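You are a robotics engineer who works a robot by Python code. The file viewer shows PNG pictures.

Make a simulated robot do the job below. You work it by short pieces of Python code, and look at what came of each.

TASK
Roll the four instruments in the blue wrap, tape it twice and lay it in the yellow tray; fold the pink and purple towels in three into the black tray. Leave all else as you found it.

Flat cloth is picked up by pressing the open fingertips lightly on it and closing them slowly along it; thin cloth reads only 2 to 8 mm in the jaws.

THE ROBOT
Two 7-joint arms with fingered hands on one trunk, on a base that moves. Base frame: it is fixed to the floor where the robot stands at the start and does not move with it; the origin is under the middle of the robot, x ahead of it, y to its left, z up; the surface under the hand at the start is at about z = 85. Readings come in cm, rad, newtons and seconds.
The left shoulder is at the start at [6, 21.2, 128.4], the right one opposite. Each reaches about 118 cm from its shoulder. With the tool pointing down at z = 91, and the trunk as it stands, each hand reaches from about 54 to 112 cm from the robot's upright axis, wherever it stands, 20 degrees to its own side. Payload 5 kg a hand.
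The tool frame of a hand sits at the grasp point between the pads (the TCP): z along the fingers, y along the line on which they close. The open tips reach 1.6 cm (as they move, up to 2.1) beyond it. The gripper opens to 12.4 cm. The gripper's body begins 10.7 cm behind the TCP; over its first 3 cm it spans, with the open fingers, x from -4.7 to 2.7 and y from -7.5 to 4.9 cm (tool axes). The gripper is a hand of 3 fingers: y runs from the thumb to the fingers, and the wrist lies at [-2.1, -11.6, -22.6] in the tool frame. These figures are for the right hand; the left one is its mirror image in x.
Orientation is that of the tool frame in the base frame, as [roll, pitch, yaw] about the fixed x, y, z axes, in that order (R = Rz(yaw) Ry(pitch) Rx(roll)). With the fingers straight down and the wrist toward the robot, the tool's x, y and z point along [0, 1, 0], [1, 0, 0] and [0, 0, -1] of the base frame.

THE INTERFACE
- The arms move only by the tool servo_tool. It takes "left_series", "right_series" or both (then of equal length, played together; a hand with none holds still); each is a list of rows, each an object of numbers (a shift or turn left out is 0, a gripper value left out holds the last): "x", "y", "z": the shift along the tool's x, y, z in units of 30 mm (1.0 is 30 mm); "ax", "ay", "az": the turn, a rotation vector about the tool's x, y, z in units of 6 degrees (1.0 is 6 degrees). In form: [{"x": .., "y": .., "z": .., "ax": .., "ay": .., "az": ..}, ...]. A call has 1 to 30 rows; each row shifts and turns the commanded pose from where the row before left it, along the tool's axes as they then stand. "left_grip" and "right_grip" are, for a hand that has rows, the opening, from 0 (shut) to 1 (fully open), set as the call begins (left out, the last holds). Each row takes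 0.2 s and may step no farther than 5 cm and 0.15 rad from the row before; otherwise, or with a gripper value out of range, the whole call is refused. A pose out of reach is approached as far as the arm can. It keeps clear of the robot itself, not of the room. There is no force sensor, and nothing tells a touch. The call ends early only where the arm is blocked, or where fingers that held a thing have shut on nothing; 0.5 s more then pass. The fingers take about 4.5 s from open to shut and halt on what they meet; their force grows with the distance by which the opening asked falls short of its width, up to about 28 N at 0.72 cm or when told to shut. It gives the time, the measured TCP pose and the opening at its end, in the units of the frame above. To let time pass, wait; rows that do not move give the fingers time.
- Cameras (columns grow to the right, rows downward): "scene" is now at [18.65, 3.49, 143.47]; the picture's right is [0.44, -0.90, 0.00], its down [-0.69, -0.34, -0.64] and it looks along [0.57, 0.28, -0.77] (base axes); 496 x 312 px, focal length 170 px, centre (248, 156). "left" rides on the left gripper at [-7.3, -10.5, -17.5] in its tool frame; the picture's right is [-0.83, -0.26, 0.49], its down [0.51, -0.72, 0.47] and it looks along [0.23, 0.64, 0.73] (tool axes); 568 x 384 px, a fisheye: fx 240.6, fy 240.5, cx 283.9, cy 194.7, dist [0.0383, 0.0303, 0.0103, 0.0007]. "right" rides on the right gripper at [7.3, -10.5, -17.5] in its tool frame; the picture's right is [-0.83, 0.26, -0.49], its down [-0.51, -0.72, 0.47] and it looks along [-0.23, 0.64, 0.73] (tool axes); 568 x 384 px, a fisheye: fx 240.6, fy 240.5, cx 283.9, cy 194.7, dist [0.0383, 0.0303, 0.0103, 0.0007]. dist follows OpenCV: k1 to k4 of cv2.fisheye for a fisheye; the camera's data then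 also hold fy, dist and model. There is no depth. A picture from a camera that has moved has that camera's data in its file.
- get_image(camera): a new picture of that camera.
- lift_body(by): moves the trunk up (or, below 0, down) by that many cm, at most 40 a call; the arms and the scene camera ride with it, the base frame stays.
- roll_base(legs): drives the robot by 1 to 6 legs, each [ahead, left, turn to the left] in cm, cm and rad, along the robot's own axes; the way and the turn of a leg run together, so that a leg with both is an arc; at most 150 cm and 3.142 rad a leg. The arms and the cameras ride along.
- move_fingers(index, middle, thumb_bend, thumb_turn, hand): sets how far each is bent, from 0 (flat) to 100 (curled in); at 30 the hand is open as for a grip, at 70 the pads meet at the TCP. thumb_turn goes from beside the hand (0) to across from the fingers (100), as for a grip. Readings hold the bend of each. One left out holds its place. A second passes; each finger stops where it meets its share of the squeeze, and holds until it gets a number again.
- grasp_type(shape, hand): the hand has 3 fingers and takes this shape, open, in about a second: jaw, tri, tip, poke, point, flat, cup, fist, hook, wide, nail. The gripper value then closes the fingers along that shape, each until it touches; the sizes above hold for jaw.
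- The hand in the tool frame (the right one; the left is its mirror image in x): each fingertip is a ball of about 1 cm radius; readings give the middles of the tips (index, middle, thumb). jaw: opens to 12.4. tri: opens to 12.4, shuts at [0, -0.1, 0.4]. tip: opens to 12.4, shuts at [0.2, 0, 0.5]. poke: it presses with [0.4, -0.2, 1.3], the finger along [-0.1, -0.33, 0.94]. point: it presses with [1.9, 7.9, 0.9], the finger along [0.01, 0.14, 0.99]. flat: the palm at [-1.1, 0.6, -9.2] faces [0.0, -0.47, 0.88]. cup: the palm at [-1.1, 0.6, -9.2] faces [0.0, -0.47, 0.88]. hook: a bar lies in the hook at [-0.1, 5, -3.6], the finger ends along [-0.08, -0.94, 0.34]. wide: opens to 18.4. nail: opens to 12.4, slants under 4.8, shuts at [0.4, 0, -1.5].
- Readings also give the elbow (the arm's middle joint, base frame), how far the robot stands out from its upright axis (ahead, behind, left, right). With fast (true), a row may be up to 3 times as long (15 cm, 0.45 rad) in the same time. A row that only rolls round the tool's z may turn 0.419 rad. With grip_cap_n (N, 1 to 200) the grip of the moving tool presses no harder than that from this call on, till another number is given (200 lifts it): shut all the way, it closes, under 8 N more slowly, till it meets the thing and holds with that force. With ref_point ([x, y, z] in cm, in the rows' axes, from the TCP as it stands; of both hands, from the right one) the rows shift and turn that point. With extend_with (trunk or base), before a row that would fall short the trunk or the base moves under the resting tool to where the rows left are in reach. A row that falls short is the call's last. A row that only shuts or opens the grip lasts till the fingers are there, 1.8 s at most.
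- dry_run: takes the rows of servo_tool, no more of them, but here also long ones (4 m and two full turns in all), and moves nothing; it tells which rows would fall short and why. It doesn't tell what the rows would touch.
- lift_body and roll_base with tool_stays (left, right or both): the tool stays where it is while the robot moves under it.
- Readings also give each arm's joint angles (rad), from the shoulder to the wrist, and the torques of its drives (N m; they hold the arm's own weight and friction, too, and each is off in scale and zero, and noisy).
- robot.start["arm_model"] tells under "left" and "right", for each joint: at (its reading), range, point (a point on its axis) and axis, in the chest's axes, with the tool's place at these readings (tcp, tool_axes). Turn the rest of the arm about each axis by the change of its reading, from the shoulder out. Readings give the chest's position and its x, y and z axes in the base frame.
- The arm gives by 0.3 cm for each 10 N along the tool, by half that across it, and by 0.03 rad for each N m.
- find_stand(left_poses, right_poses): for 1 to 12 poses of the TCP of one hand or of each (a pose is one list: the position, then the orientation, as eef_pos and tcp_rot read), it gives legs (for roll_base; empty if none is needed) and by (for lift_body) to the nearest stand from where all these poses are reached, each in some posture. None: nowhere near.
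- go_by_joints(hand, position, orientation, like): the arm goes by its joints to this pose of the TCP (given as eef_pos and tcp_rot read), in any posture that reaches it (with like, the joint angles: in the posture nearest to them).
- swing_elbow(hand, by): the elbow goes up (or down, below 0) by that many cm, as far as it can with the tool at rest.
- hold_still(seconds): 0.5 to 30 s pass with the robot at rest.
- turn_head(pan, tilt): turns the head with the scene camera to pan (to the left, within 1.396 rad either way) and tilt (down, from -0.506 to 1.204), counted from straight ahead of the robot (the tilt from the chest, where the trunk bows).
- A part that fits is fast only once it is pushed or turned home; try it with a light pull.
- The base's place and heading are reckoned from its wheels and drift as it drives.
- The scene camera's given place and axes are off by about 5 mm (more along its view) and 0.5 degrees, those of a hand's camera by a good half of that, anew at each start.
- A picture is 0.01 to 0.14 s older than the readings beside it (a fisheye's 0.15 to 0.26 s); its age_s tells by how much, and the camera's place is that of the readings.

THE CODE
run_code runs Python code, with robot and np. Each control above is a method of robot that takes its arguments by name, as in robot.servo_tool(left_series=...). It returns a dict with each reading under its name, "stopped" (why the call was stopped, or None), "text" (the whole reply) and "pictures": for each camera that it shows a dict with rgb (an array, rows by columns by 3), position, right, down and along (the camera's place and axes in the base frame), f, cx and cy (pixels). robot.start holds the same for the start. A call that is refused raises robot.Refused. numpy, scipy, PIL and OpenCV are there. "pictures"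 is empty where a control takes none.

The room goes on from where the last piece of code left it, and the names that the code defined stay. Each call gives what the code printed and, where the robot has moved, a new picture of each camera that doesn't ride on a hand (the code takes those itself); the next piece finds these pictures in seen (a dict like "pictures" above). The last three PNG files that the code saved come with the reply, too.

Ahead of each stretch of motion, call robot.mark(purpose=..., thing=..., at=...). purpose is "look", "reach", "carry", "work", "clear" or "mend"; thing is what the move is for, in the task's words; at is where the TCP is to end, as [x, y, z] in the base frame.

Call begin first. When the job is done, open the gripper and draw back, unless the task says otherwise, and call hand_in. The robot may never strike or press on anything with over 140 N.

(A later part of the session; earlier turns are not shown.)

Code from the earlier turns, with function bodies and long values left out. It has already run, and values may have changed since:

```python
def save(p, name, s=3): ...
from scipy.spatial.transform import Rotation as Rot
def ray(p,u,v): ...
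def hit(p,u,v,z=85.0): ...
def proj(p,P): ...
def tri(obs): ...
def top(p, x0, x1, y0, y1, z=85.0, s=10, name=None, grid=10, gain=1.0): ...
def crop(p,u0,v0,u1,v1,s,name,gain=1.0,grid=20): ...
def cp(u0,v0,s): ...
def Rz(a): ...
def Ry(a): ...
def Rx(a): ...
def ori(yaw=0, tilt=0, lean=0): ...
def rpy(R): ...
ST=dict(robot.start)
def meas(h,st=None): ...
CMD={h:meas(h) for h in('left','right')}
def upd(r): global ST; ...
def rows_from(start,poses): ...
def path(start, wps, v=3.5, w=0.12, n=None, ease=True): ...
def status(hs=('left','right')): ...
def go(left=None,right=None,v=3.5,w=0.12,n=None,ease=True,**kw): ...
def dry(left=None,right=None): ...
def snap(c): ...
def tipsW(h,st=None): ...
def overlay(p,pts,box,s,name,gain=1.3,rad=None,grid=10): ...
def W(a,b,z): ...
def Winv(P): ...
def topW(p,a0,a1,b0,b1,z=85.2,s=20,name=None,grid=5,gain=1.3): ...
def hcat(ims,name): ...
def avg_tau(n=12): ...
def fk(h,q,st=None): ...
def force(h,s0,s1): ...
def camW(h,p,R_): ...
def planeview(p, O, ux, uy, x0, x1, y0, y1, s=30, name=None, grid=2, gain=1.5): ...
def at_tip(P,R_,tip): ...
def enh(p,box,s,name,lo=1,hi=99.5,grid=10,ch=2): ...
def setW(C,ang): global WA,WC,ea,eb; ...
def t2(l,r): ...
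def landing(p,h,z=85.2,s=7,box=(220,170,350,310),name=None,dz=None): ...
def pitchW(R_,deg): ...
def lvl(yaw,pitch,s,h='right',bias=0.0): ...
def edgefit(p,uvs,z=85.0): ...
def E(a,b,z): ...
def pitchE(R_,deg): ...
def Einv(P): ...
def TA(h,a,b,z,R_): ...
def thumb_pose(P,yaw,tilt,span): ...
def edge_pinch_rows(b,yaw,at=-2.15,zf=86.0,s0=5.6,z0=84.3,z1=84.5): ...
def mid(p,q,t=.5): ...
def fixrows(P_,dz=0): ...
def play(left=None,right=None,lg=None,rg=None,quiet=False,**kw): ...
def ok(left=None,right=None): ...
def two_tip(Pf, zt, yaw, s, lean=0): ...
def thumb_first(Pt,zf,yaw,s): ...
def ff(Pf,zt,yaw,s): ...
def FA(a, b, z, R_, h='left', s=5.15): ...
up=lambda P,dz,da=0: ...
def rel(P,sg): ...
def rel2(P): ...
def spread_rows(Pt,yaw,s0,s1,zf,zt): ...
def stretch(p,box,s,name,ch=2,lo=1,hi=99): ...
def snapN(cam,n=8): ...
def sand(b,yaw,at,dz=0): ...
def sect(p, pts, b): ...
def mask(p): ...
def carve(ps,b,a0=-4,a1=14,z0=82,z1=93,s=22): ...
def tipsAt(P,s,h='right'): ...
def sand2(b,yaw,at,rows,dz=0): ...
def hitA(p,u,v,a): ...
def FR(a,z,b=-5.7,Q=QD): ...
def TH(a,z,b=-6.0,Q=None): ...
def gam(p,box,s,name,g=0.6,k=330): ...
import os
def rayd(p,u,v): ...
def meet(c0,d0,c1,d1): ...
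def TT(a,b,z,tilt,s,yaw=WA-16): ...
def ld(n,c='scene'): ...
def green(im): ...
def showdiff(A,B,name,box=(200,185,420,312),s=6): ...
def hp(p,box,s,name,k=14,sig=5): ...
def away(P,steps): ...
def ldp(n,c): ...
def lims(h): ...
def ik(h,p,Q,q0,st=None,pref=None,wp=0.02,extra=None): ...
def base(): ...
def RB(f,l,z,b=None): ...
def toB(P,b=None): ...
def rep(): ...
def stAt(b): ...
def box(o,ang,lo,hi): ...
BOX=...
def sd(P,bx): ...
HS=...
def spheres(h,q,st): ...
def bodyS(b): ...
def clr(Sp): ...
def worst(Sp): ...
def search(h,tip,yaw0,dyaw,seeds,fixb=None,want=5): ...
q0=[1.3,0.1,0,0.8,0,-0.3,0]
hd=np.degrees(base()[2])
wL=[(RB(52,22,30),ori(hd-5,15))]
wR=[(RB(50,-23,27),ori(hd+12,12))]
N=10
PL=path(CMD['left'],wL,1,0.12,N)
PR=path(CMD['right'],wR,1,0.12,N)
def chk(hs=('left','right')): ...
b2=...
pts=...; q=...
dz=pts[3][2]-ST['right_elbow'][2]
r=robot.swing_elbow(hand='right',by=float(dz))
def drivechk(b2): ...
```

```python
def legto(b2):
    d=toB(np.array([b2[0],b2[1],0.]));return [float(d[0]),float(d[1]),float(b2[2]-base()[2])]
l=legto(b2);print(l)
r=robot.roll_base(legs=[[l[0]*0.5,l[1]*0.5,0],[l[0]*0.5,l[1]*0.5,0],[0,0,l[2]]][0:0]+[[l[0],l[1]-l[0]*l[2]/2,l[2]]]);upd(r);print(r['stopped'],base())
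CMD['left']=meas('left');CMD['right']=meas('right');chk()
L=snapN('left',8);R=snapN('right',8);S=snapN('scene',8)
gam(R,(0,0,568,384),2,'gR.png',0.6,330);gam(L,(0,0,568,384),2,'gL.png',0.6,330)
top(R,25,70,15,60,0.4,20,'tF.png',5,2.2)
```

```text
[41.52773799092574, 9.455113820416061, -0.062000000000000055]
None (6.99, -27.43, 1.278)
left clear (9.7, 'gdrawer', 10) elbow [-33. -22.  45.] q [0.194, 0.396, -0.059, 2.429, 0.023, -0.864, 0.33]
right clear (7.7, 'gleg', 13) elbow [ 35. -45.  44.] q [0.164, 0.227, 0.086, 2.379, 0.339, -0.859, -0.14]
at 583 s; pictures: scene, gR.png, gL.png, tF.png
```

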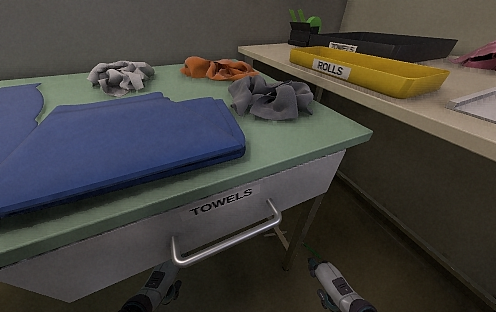

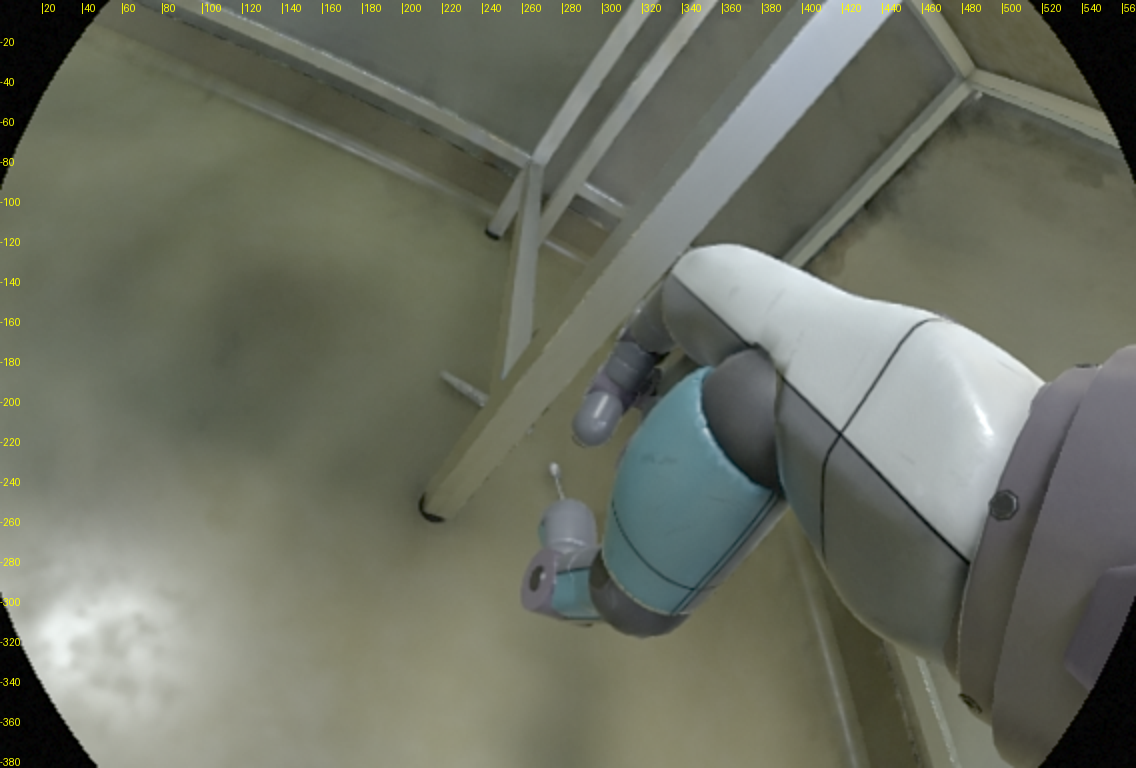

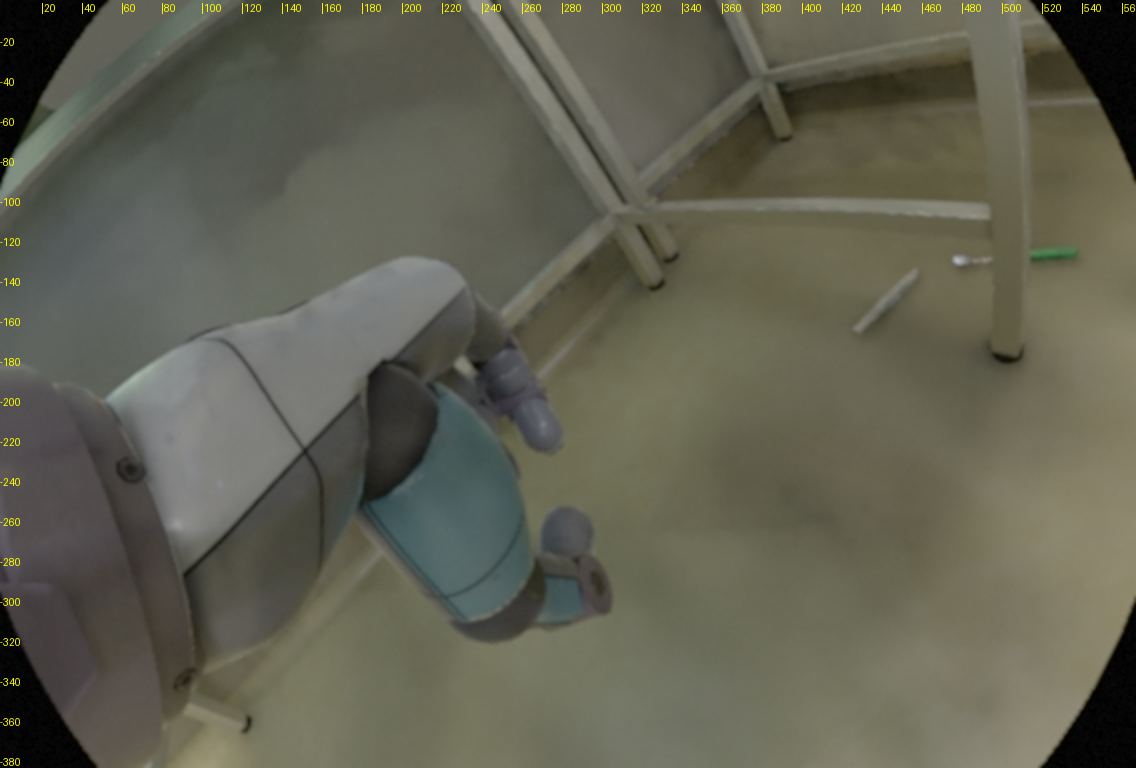

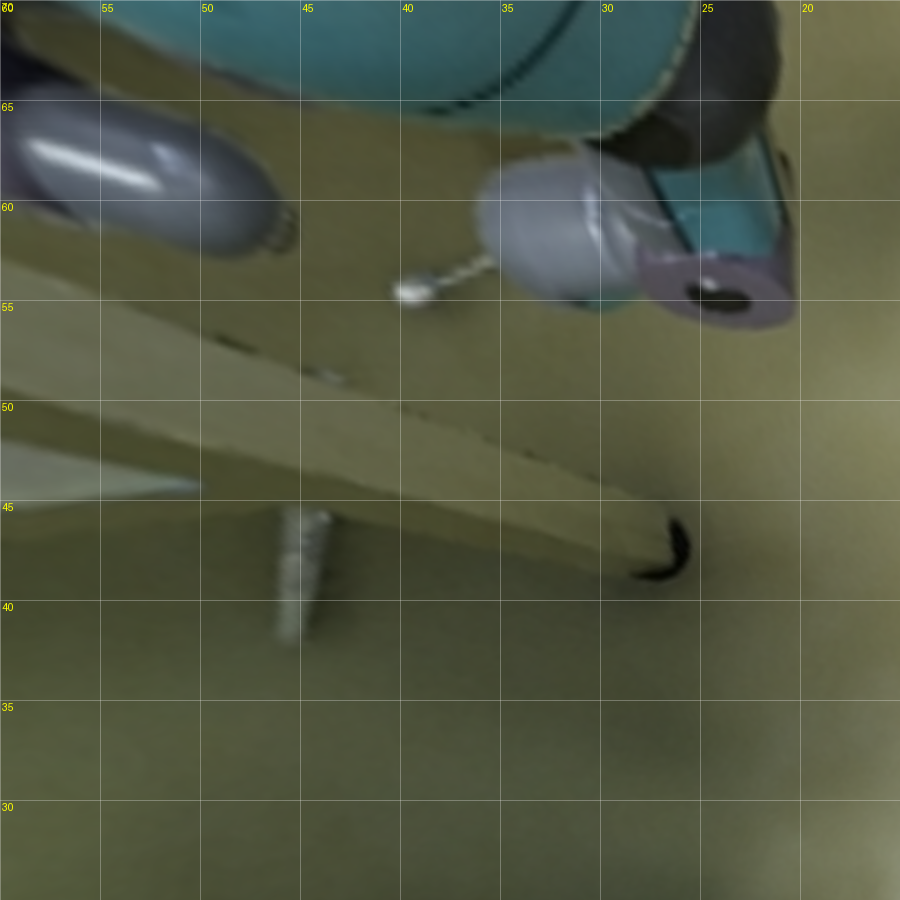

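```python
for nm,l,r_ in [('T near',(426.5,165.5),(221,186.5)),('G head',(478,129.5),(276,232.5)),('leg',(502.5,179),(215,256)),('rail rear',(312,104),(265,83))]:
    print(nm,tri([(L,*l),(R,*r_)]),hit(L,*l,0.4).round(1),hit(R,*r_,0.4).round(1))
print('T far',hit(L,458.5,135,0.4),'G end',hit(L,537.5,126,0.6))
for z in(15,17,19,21):print(z,hit(L,494,101,z).round(1),hit(L,400,99,z).round(1),hit(R,258,175,z).round(1),hit(R,262,120,z).round(1))
top(L,30,70,15,60,0.4,20,'tF.png',5,2.6)
```

```text
T near (array([3.806e+01, 4.544e+01, 4.000e-02]), array([0.28, 0.28])) [37.5 44.8  0.4] [38.1 45.4  0.4]
G head (array([54.79, 39.03,  0.69]), array([0.29, 0.29])) [54.8 38.9  0.4] [55.1 39.7  0.4]
leg (array([42.8 , 27.55, -1.61]), array([0.14, 0.14])) [40.9 26.8  0.4] [42.5 26.5  0.4]
rail rear (array([34.68, 80.04, 18.  ]), array([0.04, 0.04])) [ 56.5 125.5   0.4] [ 34.5 138.2   0.4]
T far [51.04448433 42.83225862  0.4       ] G end [60.54746587 25.47785366  0.6       ]
15 [46.7 30.7 15. ] [43.8 52.9 15. ] [42.5 37.4 15. ] [39.2 59.8 15. ]
17 [43.7 29.5 17. ] [41.  50.1 17. ] [41.9 34.6 17. ] [38.8 55.4 17. ]
19 [40.7 28.2 19. ] [38.1 47.4 19. ] [41.4 31.9 19. ] [38.5 51.  19. ]
21 [37.6 27.  21. ] [35.3 44.6 21. ] [40.8 29.2 21. ] [38.2 46.6 21. ]
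at 583 s; pictures: tF.png
```

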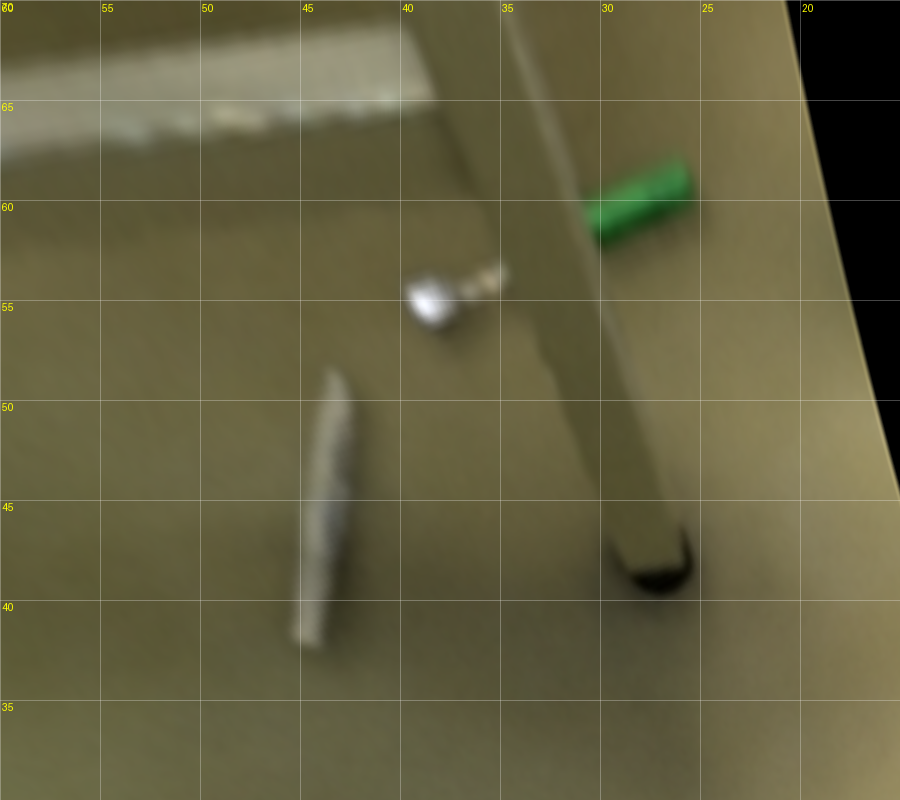

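```python
GO=(42.7,27.6)
BOX.update({'gtop':box(GO,8.4,(-128,-4.5,77),(4,62,87)),'gdrawer':box(GO,8.4,(-50,-3.5,63),(-1,50,78)),'ghandle':box(GO,8.4,(-38,-8.5,68),(-14,0,74)),
 'gleg':box(GO,8.4,(-1.7,-1.7,0),(1.7,1.7,78)),'grail':box(GO,8.4,(-1.4,0,15.5),(1.4,55,18.8))})
def simpath(h,poses,q=None,bias=0.0):
    q=np.array(ST[h+'_joint angles'] if q is None else q);res=[]
    for p,Q in poses:
        q,e,a,pts=ik(h,p,Q,q,wp=0.05);Sp,t,Rt=spheres(h,q,ST);res.append((worst(Sp),round(e,1),pts[3].round(0),q.round(2)))
    return res
TIP=np.array([0.38,-0.08,-1.0])
for yaw,lean in [(100,20),(104,22),(96,25),(105,15)]:
    QG=ori(yaw,0,lean);PG=at_tip([46.4,44.3,1.0],QG,[0.38,-0.08,-1.5])
    q,e,a,pts=ik('right',*PG,[1.22,0.27,-0.25,0.81,1.22,-0.98,-0.89],wp=0.05);Sp,t,Rt=spheres('right',q,ST);c=clr(Sp)
    print(yaw,lean,q.round(2),round(e,2),worst(Sp),'leg',c[3].min().round(1),'rail',c[4].min().round(1),pts[3].round(0))
QG=ori(102,0,22);PG=at_tip([46.4,44.3,1.0],QG,[0.38,-0.08,-1.5])
wR=[(np.array([52,15,21.]),ori(90,8,8)),(np.array([55,28,12.]),ori(98,3,18)),(np.array([52,40,6.5]),QG)]
PR=path(CMD['right'],wR,3,0.12)
for x in simpath('right',PR+[PG]):print(x)
print(ok(None,PR+[mid(PR[-1],PG,0.5),PG]))
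```

```text
100 20 [ 1.14  0.24 -0.25  0.93  1.07 -0.81 -0.71] 0.0 (0.7, 'grail', 18) leg 2.0 rail 0.7 [47. -4. 39.]
104 22 [ 1.18  0.24 -0.26  0.85  1.15 -0.87 -0.82] 0.0 (2.0, 'grail', 18) leg 3.0 rail 2.0 [48. -2. 40.]
96 25 [ 1.14  0.23 -0.22  0.89  1.13 -0.82 -0.7 ] 0.0 (1.5, 'grail', 18) leg 2.6 rail 1.5 [47. -4. 39.]
105 15 [ 1.14  0.25 -0.29  0.95  1.02 -0.81 -0.76] 0.0 (0.1, 'grail', 18) leg 1.5 rail 0.1 [48. -4. 39.]
((6.4, 'tleg', 7), np.float64(0.0), array([ 37., -45.,  44.]), array([ 0.17,  0.26,  0.1 ,  2.35,  0.39, -0.85, -0.14]))
((3.2, 'tleg', 7), np.float64(0.0), array([ 41., -45.,  45.]), array([ 0.19,  0.33,  0.13,  2.29,  0.5 , -0.84, -0.15]))
((0.4, 'tleg', 7), np.float64(0.0), array([ 44., -44.,  45.]), array([ 0.21,  0.4 ,  0.15,  2.23,  0.62, -0.82, -0.17]))
((-1.5, 'tleg', 6), np.float64(0.0), array([ 47., -44.,  45.]), array([ 0.24,  0.46,  0.15,  2.16,  0.72, -0.8 , -0.2 ]))
((-3.6, 'tleg', 6), np.float64(0.0), array([ 49., -43.,  46.]), array([ 0.27,  0.5 ,  0.14,  2.1 ,  0.8 , -0.79, -0.23]))
((-5.3, 'tleg', 6), np.float64(0.0), array([ 51., -41.,  45.]), array([ 0.31,  0.53,  0.11,  2.03,  0.87, -0.79, -0.27]))
((-4.2, 'nleg', 5), np.float64(0.0), array([ 52., -38.,  45.]), array([ 0.38,  0.55,  0.07,  1.96,  0.93, -0.8 , -0.3 ]))
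((-5.6, 'nleg', 4), np.float64(0.0), array([ 53., -36.,  44.]), array([ 0.46,  0.56,  0.03,  1.87,  0.98, -0.82, -0.34]))
((-6.9, 'nleg', 4), np.float64(0.0), array([ 54., -32.,  43.]), array([ 0.55,  0.56, -0.01,  1.78,  1.03, -0.84, -0.38]))
((-4.9, 'tleg', 4), np.float64(0.0), array([ 55., -29.,  42.]), array([ 0.63,  0.55, -0.05,  1.69,  1.08, -0.87, -0.43]))
((-5.7, 'tleg', 4), np.float64(0.0), array([ 55., -26.,  41.]), array([ 0.71,  0.54, -0.09,  1.6 ,  1.12, -0.9 , -0.47]))
((-4.8, 'tleg', 4), np.float64(0.0), array([ 55., -23.,  41.]), array([ 0.78,  0.52, -0.12,  1.52,  1.13, -0.92, -0.51]))
((-1.9, 'tleg', 4), np.float64(0.0), array([ 55., -20.,  40.]), array([ 0.84,  0.49, -0.14,  1.45,  1.14, -0.93, -0.54]))
((1.0, 'tleg', 4), np.float64(0.0), array([ 54., -17.,  40.]), array([ 0.91,  0.47, -0.17,  1.37,  1.14, -0.94, -0.56]))
((4.1, 'tleg', 4), np.float64(0.0), array([ 54., -14.,  40.]), array([ 0.97,  0.44, -0.2 ,  1.28,  1.14, -0.95, -0.59]))
((6.6, 'gleg', 18), np.float64(0.0), array([ 53., -11.,  40.]), array([ 1.03,  0.41, -0.22,  1.21,  1.15, -0.96, -0.62]))
((6.5, 'gleg', 18), np.float64(0.0), array([ 53., -10.,  40.]), array([ 1.05,  0.39, -0.23,  1.17,  1.15, -0.96, -0.63]))
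((1.6, 'grail', 18), np.float64(0.0), array([48., -3., 40.]), array([ 1.17,  0.25, -0.27,  0.88,  1.14, -0.85, -0.78]))
True
at 583 s; pictures: scene
```

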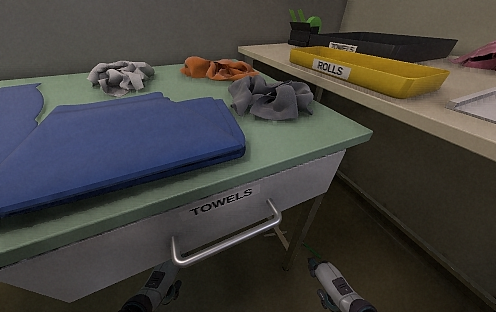

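```python
def ikc(h,p,Q,q0,want=6,wp=0.6):
    return ik(h,p,Q,q0,wp=wp,extra=lambda q,t,Rt,pts:np.maximum(0,want-clr(spheres(h,q,ST)[0])).ravel()*0.05)
def hopchk(h,qa,qb):
    return min(worst(spheres(h,qa+(qb-qa)*t,ST)[0]) for t in np.linspace(0,1,13))
QG=ori(105,0,25);PG=at_tip([47,44.2,1.0],QG,[0.38,-0.08,-1.5])
hops=[(np.array([48,18,9.]),ori(92,5,12)),(np.array([53,30,7.]),ori(100,2,22)),(np.array([50,42,6.]),QG),PG]
qa=np.array(ST['right_joint angles']);QH=[]
for p,Q in hops:
    q,e,a,pts=ikc('right',p,Q,qa,wp=0.08);q,e,a,pts=ik('right',p,Q,q,wp=0.01)
    print(q.round(2),round(e,2),pts[3].round(0),worst(spheres('right',q,ST)[0]),'hop',hopchk('right',qa,q));qa=q;QH.append(q)
print('direct to 2nd',hopchk('right',np.array(ST['right_joint angles']),QH[1]))
```

```text
[ 0.43  0.18  0.18  1.83  0.82 -0.91 -0.61] 0.0 [ 36. -35.  38.] (4.0, 'gleg', 13) hop (4.0, 'gleg', 13)
[ 0.81  0.25  0.15  1.41  0.99 -1.13 -0.74] 0.0 [ 45. -18.  36.] (6.0, 'tleg', 4) hop (3.0, 'gleg', 13)
[ 1.11  0.19  0.05  1.06  0.96 -1.16 -0.8 ] 0.0 [46. -4. 39.] (6.4, 'gleg', 18) hop (6.0, 'tleg', 4)
[ 1.23  0.29 -0.37  0.78  1.32 -0.87 -0.87] 0.0 [50. -1. 41.] (3.7, 'grail', 18) hop (3.6, 'grail', 18)
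direct to 2nd (2.2, 'gleg', 13)
at 583 s; pictures: none, as the robot has not moved
```

```python
def gbj(h,p,Q,q):
    r=robot.go_by_joints(hand=h,position=[float(x) for x in p],orientation=[float(x) for x in Rot.from_matrix(Q).as_euler('xyz')],like=[float(x) for x in q]);upd(r)
    CMD[h]=(np.array(p,float),Q) if not r['stopped'] else meas(h)
    print(r['stopped'],'t',ST['time'],'dq',(np.array(ST[h+'_joint angles'])-q).round(2),'pos',ST[h+'_eef_pos']);return r
hops[0]=(np.array([50,16,9.]),ori(92,5,12))
q,e,a,pts=ikc('right',*hops[0],np.array(ST['right_joint angles']),wp=0.08);QH[0],e,a,pts=ik('right',*hops[0],q,wp=0.01)
print(hopchk('right',np.array(ST['right_joint angles']),QH[0]),hopchk('right',QH[0],QH[1]))
robot.mark(purpose='mend',thing='fallen steel instrument',at=list(map(float,PG[0])))
for i in range(3):
    r=gbj('right',*hops[i],QH[i]);chk(('right',))
    if r['stopped'] or np.abs(np.array(ST['right_joint angles'])-QH[i]).max()>0.25: break
R=snapN('right',8);L=snapN('left',6)
gam(R,(120,100,420,340),4,'gR.png',0.6,330);gam(L,(380,20,568,200),5,'gL.png',0.6,330)
top(R,34,60,32,54,0.4,36,'tF.png',2,2.2)
```

```text
(5.8, 'tleg', 7) (4.3, 'gleg', 13)
None t 584.9 dq [-0.01  0.04 -0.03 -0.    0.01  0.03  0.03] pos [49.99, 16.04, 8.94]
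right clear (5.0, 'tleg', 6) elbow [ 36. -35.  38.] q [0.41, 0.169, 0.244, 1.822, 0.869, -0.937, -0.679]
None t 587.0 dq [-0.    0.02 -0.02  0.    0.01  0.01  0.01] pos [52.96, 30.05, 6.93]
right clear (5.3, 'tleg', 4) elbow [ 45. -19.  37.] q [0.808, 0.264, 0.127, 1.407, 1.007, -1.119, -0.731]
None t 588.8 dq [-0.    0.01 -0.02 -0.    0.02  0.01  0.  ] pos [50.0, 42.04, 5.97]
right clear (6.4, 'gleg', 18) elbow [46. -4. 39.] q [1.108, 0.204, 0.028, 1.056, 0.974, -1.148, -0.794]
at 589 s; pictures: scene, gR.png, gL.png, tF.png
```

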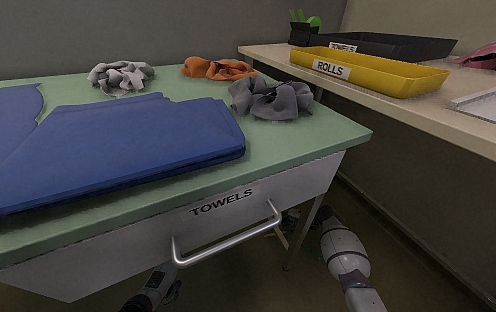

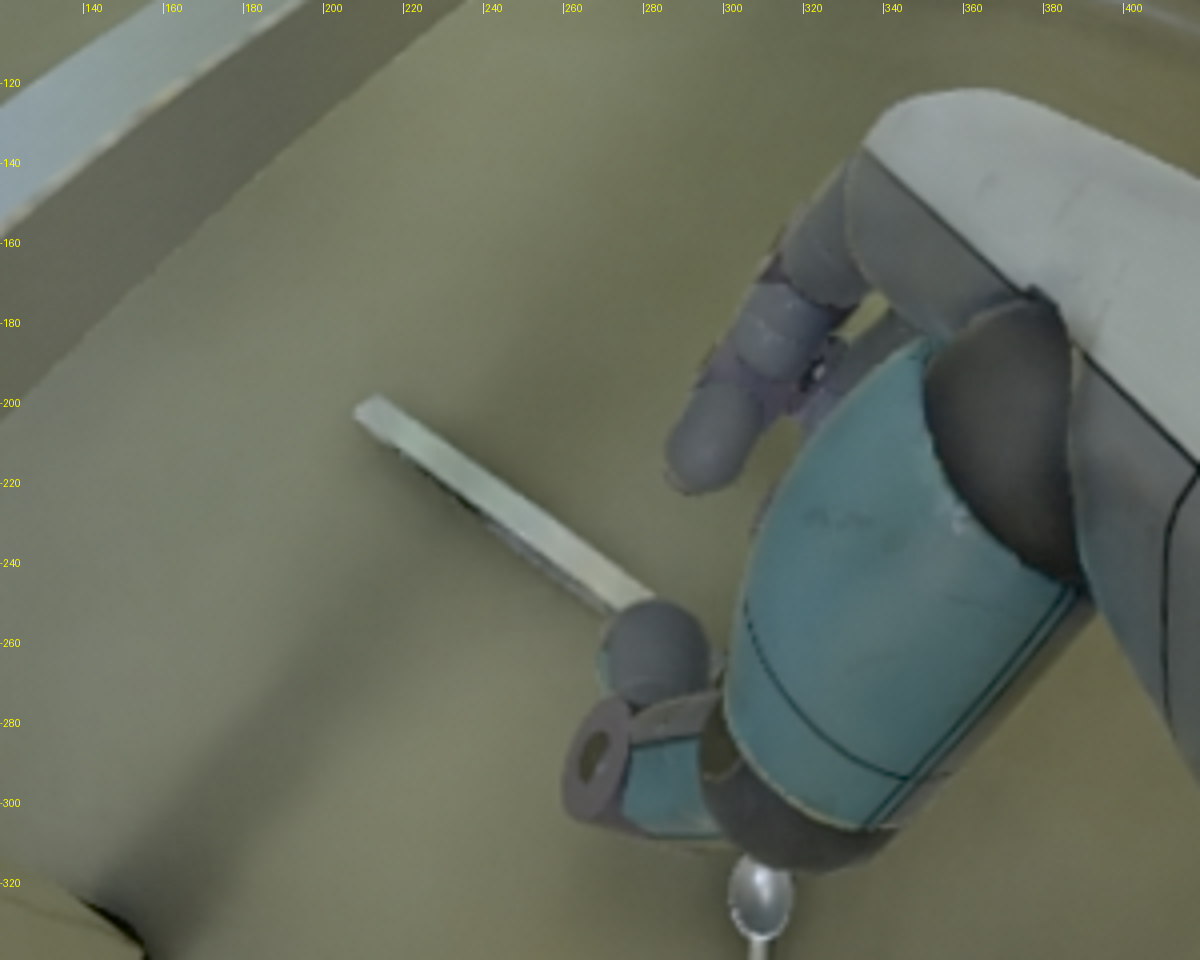

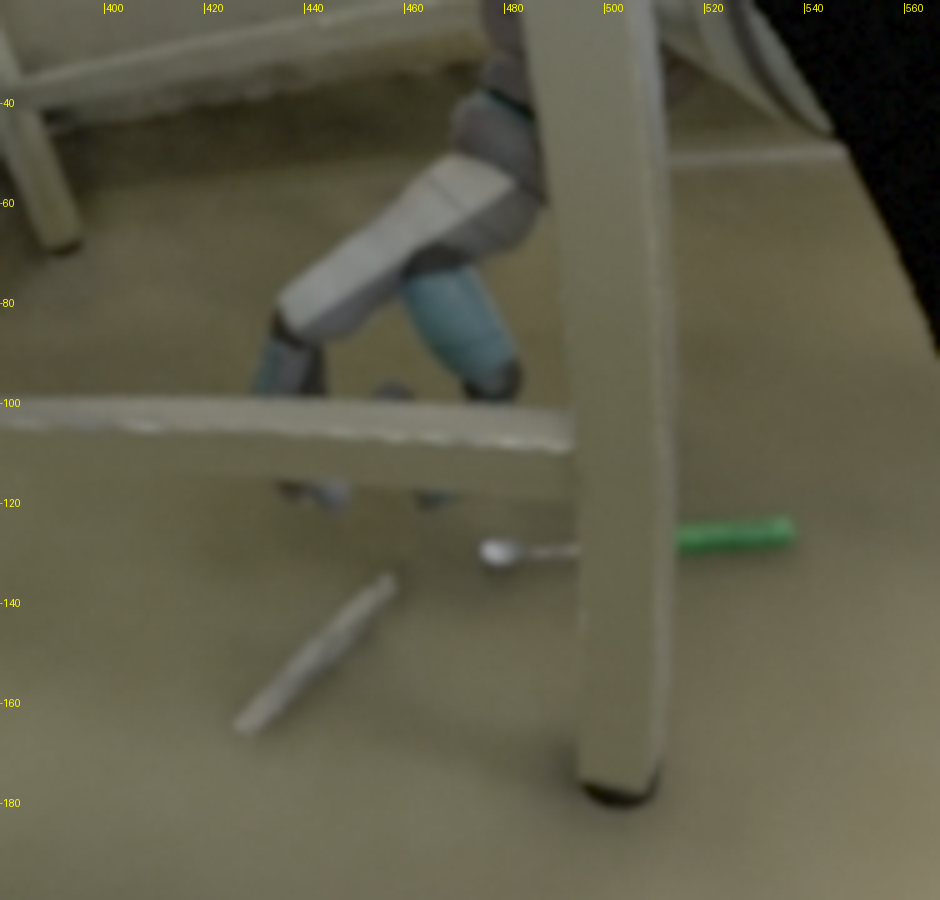

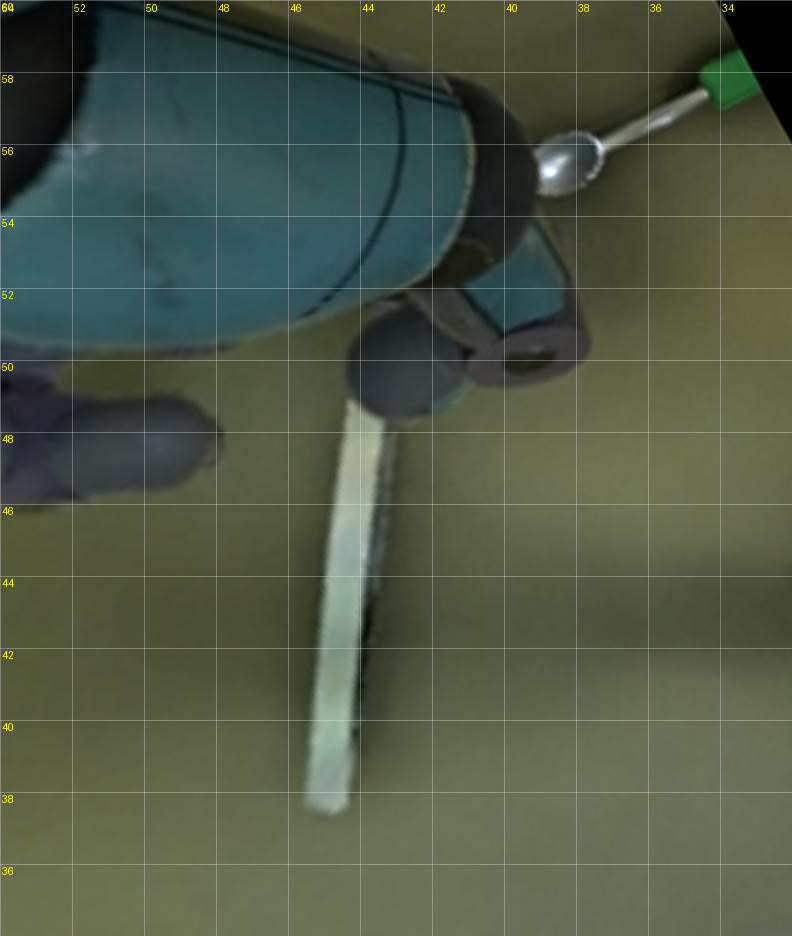

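```python
def PT(z,x=46.9,y=43.75): return at_tip([x,y,z],QG,[0.38,-0.08,-1.55])
PR=path(CMD['right'],[PT(4.5,47.6,43.6),PT(2.6),PT(1.6)],1.2,0.12)
if ok(None,PR):
    r=play(None,PR,quiet=True);chk(('right',));s0=dict(ST)
    e0=meas('right')[0]-CMD['right'][0];print(e0.round(2),tipsW('right').round(2))
    R=snapN('right',4);gam(R,(200,160,380,320),6,'gR.png',0.6,330)
    for z in (1.15,0.85,0.6,0.35):
        r=play(None,[PT(z)],quiet=True);e=meas('right')[0]-CMD['right'][0];F=force('right',s0,ST)
        print(z,e.round(2),F,tipsW('right')[[0,2],2].round(2))
        if e[2]-e0[2]>0.13 or tipsW('right')[[0,2],2].mean()-z>0.25: break
    R=snapN('right',4);gam(R,(200,160,380,320),6,'gR2.png',0.6,330)
```

```text
right clear (3.5, 'grail', 18) elbow [45. -1. 40.] q [1.18, 0.168, -0.042, 0.824, 1.033, -1.005, -0.904]
[ 0.01  0.02 -0.09] [[46.19 46.29  1.39]
 [50.15 44.31  4.43]
 [47.6  41.35  1.47]]
1.15 [0.04 0.04 0.01] [0.2 1.  1. ] [1.04 1.12]
0.85 [0.06 0.07 0.13] [-0.1  0.   4.5] [0.84 1.11]
at 592 s; pictures: scene, gR.png, gR2.png
```

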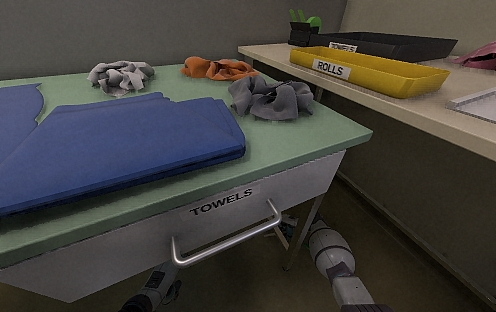

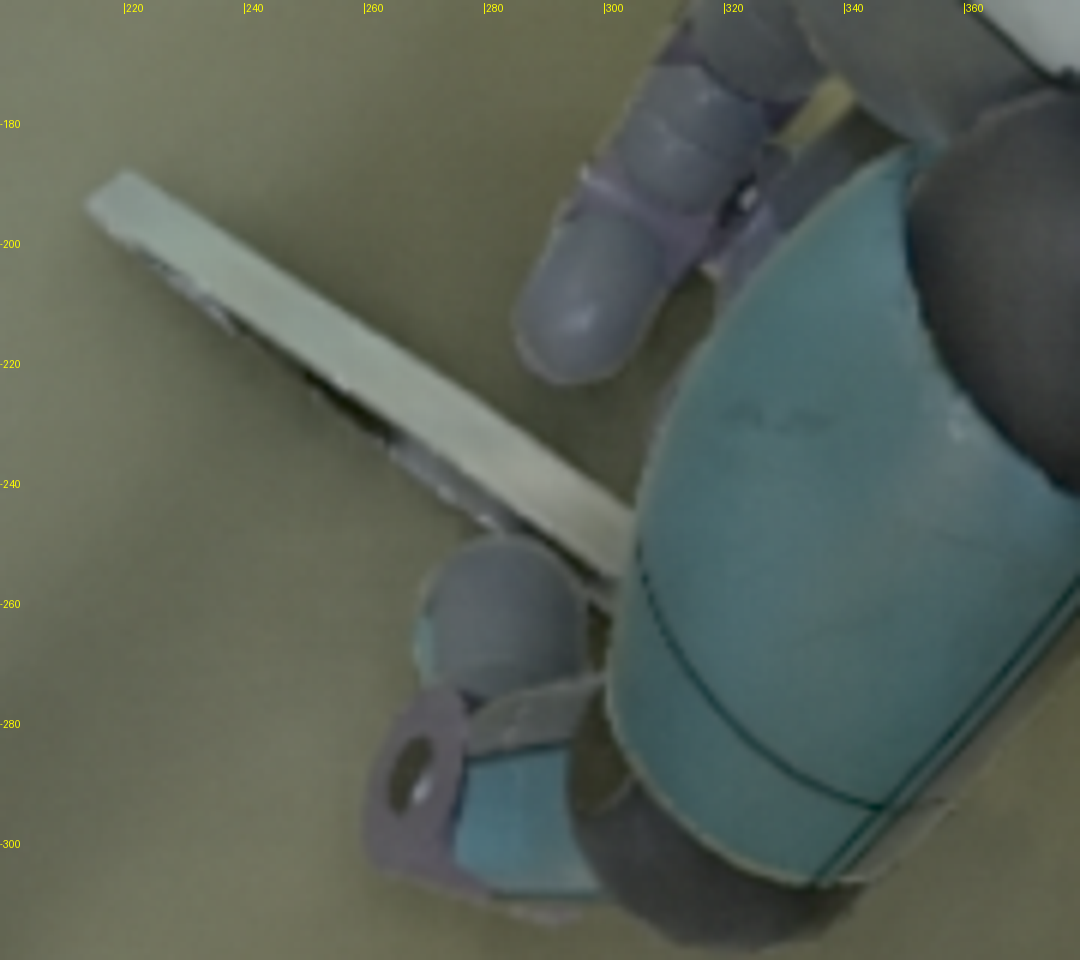

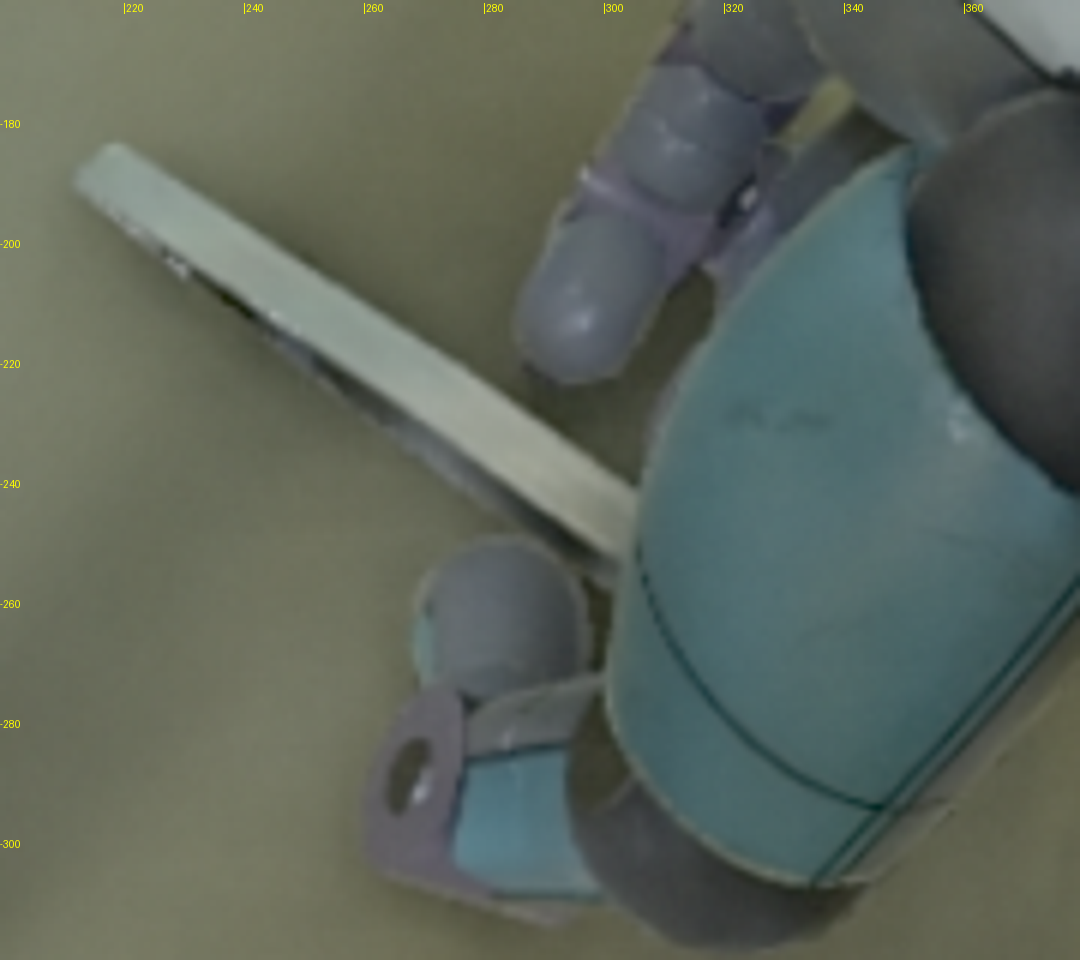

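```python
r=play(None,[PT(0.88)]*3,rg=0,grip_cap_n=6,quiet=True)
r=robot.hold_still(seconds=1.2);upd(r)
print(ST['right_gripper_width'],ST['right_fingertips'],tipsW('right').round(2))
R=snapN('right',3);i1=gam(R,(180,150,380,320),4,'a.png',0.6,330)
r=play(None,[PT(1.6),PT(2.4,47.0),PT(3.2,47.3)],quiet=True)
print(r['stopped'],ST['right_gripper_width'],ST['right_fingertips'])
R=snapN('right',3);i2=gam(R,(180,150,380,320),4,'a.png',0.6,330);hcat([i1,i2],'h.png');os.remove('a.png')
L=snapN('left',4);gam(L,(380,60,568,200),5,'gL.png',0.6,330)
```

```text
0.48 [[0.65, 0.98, -1.45], [-1.31, -0.35, -7.08], [0.28, -1.69, -1.69]] [[46.42 44.74  0.95]
 [50.78 44.51  5.22]
 [47.53 42.27  1.01]]
None 0.42 [[0.65, 0.98, -1.45], [-1.32, -0.49, -6.55], [0.32, -1.76, -1.76]]
at 597 s; pictures: scene, h.png, gL.png
```

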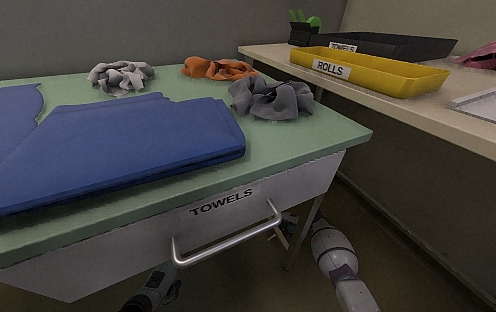

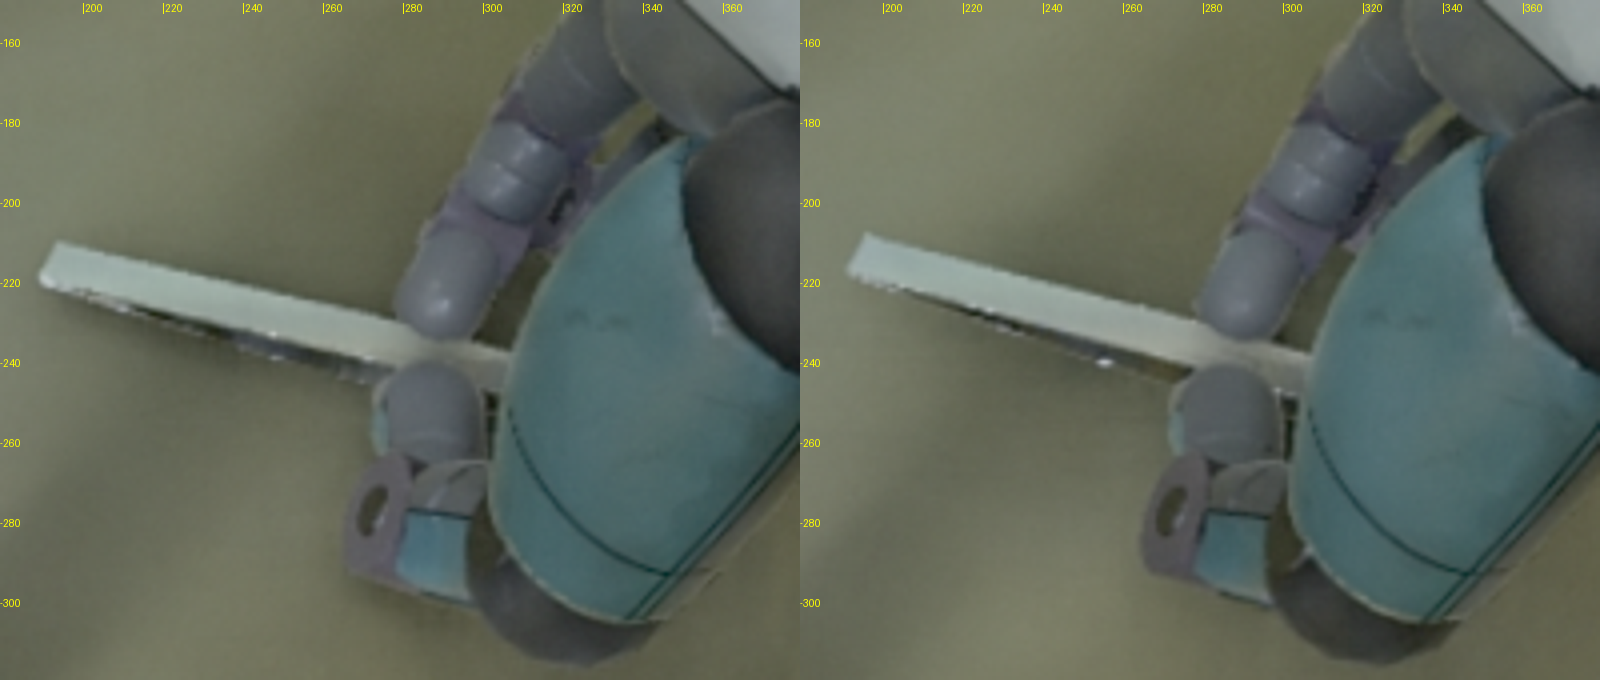

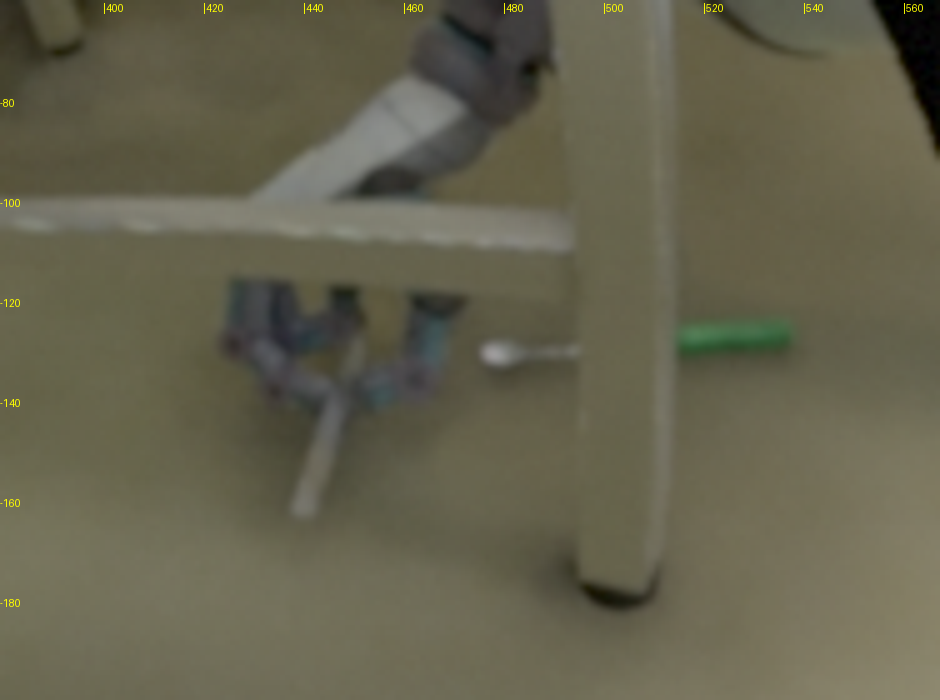

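```python
HS0=HS.copy()
tw=np.array([0.906,0,0.423])
EXTRA={'right':[np.r_[np.array([0.4,-0.3,-1.2])+tw*s,0.8] for s in (-4,3,6,9.5)],'left':[]}
_spheres=spheres
def spheres(h,q,st):
    Sp,t,Rt=_spheres(h,q,st)
    if len(EXTRA[h]):
        E=np.array(EXTRA[h]);Sp=np.vstack([Sp,np.c_[t+E[:,:3]@Rt.T,E[:,3]]])
    return Sp,t,Rt
hops=[(np.array([55,40,8.]),ori(100,2,20)),(np.array([57.5,29,9.]),ori(92,3,15)),(np.array([52,13,12.]),ori(88,6,8)),(np.array([36,10,24.]),ori(95,12,0))]
qa=np.array(ST['right_joint angles']);QH=[]
for p,Q in hops:
    q,e,a,pts=ikc('right',p,Q,qa,wp=0.08);q,e,a,pts=ik('right',p,Q,q,wp=0.01)
    print(q.round(2),round(e,2),pts[3].round(0),worst(spheres('right',q,ST)[0]),'hop',hopchk('right',qa,q));qa=q;QH.append(q)
oGl=search('left',np.array([59,30.8,0.0]),24,25,[((4,-47,0.6),q0),((-2,-40,0.5),q0),((8,-50,0.8),q0)])
for b1 in [oGl[2],(2,-47,0.62),(-3,-42,0.52)]: print(np.round(b1,2),worst(spheres('right',QH[-1],stAt(b1))[0]),worst(spheres('left',np.array(ST['left_joint angles']),stAt(b1))[0]))
```

```text
[ 1.02  0.28  0.03  1.21  0.98 -1.07 -0.71] 0.0 [ 48. -10.  38.] (6.9, 'grail', 23) hop (4.0, 'grail', 18)
[ 0.74  0.24  0.21  1.53  0.87 -1.05 -0.64] 0.0 [ 44. -21.  36.] (3.0, 'gleg', 23) hop (2.6, 'gleg', 23)
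[ 0.37  0.04  0.39  1.94  0.8  -1.   -0.74] 0.0 [ 30. -36.  39.] (6.0, 'tleg', 7) hop (1.0, 'gleg', 23)
[ 0.08 -0.16  0.18  2.37  0.59 -0.94 -0.81] 0.0 [ 17. -44.  46.] (9.8, 'top', 0) hop (6.0, 'tleg', 7)
left cost 0.35 b [  8.08 -54.14   0.62] q [ 1.28  0.12  0.08  0.76 -0.27 -0.57  0.06] ytl [40. -0. 17.] arm (4.8, 'gleg', 10) body (11.0, 'ntop', 1) elbow [25. -8. 42.]
left cost 0.35 b [  5.   -53.67   0.52] q [ 1.26  0.19  0.09  0.75 -0.24 -0.57  0.13] ytl [40. -0. 17.] arm (4.8, 'gleg', 10) body (12.5, 'ntop', 1) elbow [24. -7. 42.]
left cost 0.35 b [ 10.5  -54.35   0.71] q [ 1.29  0.08  0.03  0.76 -0.27 -0.56  0.04] ytl [40. -0. 17.] arm (4.8, 'gleg', 10) body (8.0, 'ntop', 3) elbow [25. -9. 42.]
[ 10.5  -54.35   0.71] (-1.5, 'nleg', 13) (23.7, 'cab', 4)
[  2.   -47.     0.62] (2.6, 'nleg', 15) (21.5, 'cab', 4)
[ -3.   -42.     0.52] (6.4, 'nleg', 13) (19.8, 'ghandle', 10)
at 597 s; pictures: none, as the robot has not moved
```

```python
hops=[(np.array([57,39,8.]),ori(97,2,20)),(np.array([60,28,9.]),ori(85,3,12)),(np.array([55,13,12.]),ori(84,6,8)),(RB(47,-10,26),ori(88,12,0))]
qa=np.array(ST['right_joint angles']);QH=[]
for p,Q in hops:
    q,e,a,pts=ikc('right',p,Q,qa,wp=0.08);q,e,a,pts=ik('right',p,Q,q,wp=0.01)
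    print(p.round(0),q.round(2),round(e,2),pts[3].round(0),worst(spheres('right',q,ST)[0]),'hop',hopchk('right',qa,q));qa=q;QH.append(q)
for b1 in [(-3,-44,0.5),(-1,-47,0.5),(-5,-42,0.42)]:
    print(b1,worst(spheres('right',QH[-1],stAt(b1))[0]),worst(spheres('left',np.array(ST['left_joint angles']),stAt(b1))[0]))
    search('left',np.array([59,30.8,0.0]),24,25,[(b1,q0)],fixb=b1)
```

```text
[57. 39.  8.] [ 1.    0.29  0.06  1.22  0.98 -1.06 -0.69] 0.0 [ 48. -11.  38.] (7.9, 'grail', 23) hop (4.0, 'grail', 18)
[60. 28.  9.] [ 0.71  0.24  0.23  1.57  0.78 -0.97 -0.53] 0.0 [ 43. -23.  36.] (5.5, 'gleg', 23) hop (4.8, 'gleg', 23)
[55. 13. 12.] [ 0.41 -0.    0.47  1.92  0.78 -1.02 -0.75] 0.0 [ 29. -34.  38.] (5.9, 'tleg', 7) hop (3.2, 'gleg', 23)
[30. 15. 26.] [ 0.09 -0.34  0.03  2.39  0.27 -0.9  -0.69] 0.0 [  9. -39.  47.] (9.8, 'top', 0) hop (5.9, 'tleg', 7)
(-3, -44, 0.5) (7.1, 'nleg', 15) (21.5, 'ghandle', 10)
left cost 14.85 b [ -3.  -44.    0.5] q [ 1.24  0.18 -0.04  0.82  0.09 -0.58 -0.07] ytl [29.  0.  7.] arm (-0.2, 'gleg', 10) body (13.6, 'cab', 6) elbow [17.  0. 41.]
(-1, -47, 0.5) (4.8, 'nleg', 13) (23.8, 'cab', 4)
left cost 0.35 b [ -1.  -47.    0.5] q [ 1.26  0.17 -0.07  0.78 -0.33 -0.65  0.36] ytl [40. -0. 17.] arm (4.8, 'gleg', 10) body (15.2, 'cab', 6) elbow [20. -3. 42.]
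(-5, -42, 0.42) (7.8, 'nleg', 13) (20.7, 'gdrawer', 7)
left cost 6.59 b [ -5.   -42.     0.42] q [ 1.25  0.2  -0.01  0.83 -0.07 -0.71  0.13] ytl [33. -5. 10.] arm (1.5, 'gleg', 9) body (11.7, 'cab', 6) elbow [18.  2. 41.]
at 597 s; pictures: none, as the robot has not moved
```

```python
hops[2]=(np.array([56,13,12.]),ori(82,6,8));hops[3]=(RB(45,-10,24),ori(85,8,0))
def ike(h,p,Q,q0,lat):
    q,e,a,pts=ik(h,p,Q,q0,wp=0.01,extra=lambda q,t,Rt,pts:np.array([0.1*(toB(pts[3])[1]-lat)]));return ik(h,p,Q,q,wp=0.01)
QH[2]=ike('right',*hops[2],QH[2],-27)[0];QH[3]=ike('right',*hops[3],QH[2],-29)[0]
print(QH[2].round(2),QH[3].round(2),hopchk('right',QH[1],QH[2]),hopchk('right',QH[2],QH[3]),worst(spheres('right',QH[-1],stAt((-1,-47,0.5)))[0]))
if min(hopchk('right',QH[1],QH[2])[0],hopchk('right',QH[2],QH[3])[0])>2.5:
    robot.mark(purpose='mend',thing='fallen steel instrument',at=list(map(float,hops[3][0])))
    for i in range(4):
        r=gbj('right',*hops[i],QH[i]);chk(('right',));print(ST['right_gripper_width'])
        if r['stopped'] or np.abs(np.array(ST['right_joint angles'])-QH[i]).max()>0.25 or ST['right_gripper_width']<0.15: break
    R=snapN('right',3);gam(R,(120,100,420,340),3,'gR.png',0.6,330)
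    print(drivechk((-1,-47,0.5)))
```

```text
[ 0.37  0.09  0.4   1.91  0.79 -0.93 -0.63] [ 0.13  0.18 -0.27  2.38 -0.14 -0.88  0.14] (3.6, 'tleg', 7) (3.6, 'tleg', 7) (6.2, 'nleg', 13)
None t 598.0 dq [-0.    0.01 -0.02 -0.    0.01  0.01  0.01] pos [56.99, 39.09, 7.97]
right clear (7.9, 'grail', 23) elbow [ 49. -11.  38.] q [0.997, 0.298, 0.042, 1.223, 0.991, -1.042, -0.681]
0.36
None t 599.6 dq [ 0.   -0.    0.01 -0.    0.01 -0.   -0.01] pos [60.01, 28.05, 8.95]
right clear (5.6, 'gleg', 23) elbow [ 43. -23.  36.] q [0.709, 0.234, 0.236, 1.569, 0.789, -0.969, -0.546]
0.34
None t 601.6 dq [-0.04  0.12 -0.09 -0.    0.01  0.1   0.12] pos [55.99, 13.02, 11.99]
right clear (1.2, 'tleg', 7) elbow [ 37. -39.  40.] q [0.326, 0.209, 0.305, 1.911, 0.799, -0.836, -0.513]
0.35
Traceback (most recent call last):
  File "code254", line 9, in <module>
    r=gbj('right',*hops[i],QH[i]);chk(('right',));print(ST['right_gripper_width'])
  File "code249", line 2, in gbj
    r=robot.go_by_joints(hand=h,position=[float(x) for x in p],orientation=[float(x) for x in Rot.from_matrix(Q).as_euler('xyz')],like=[float(x) for x in q]);upd(r)
Refused: it found no way there; nothing moved
at 602 s; pictures: scene
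```

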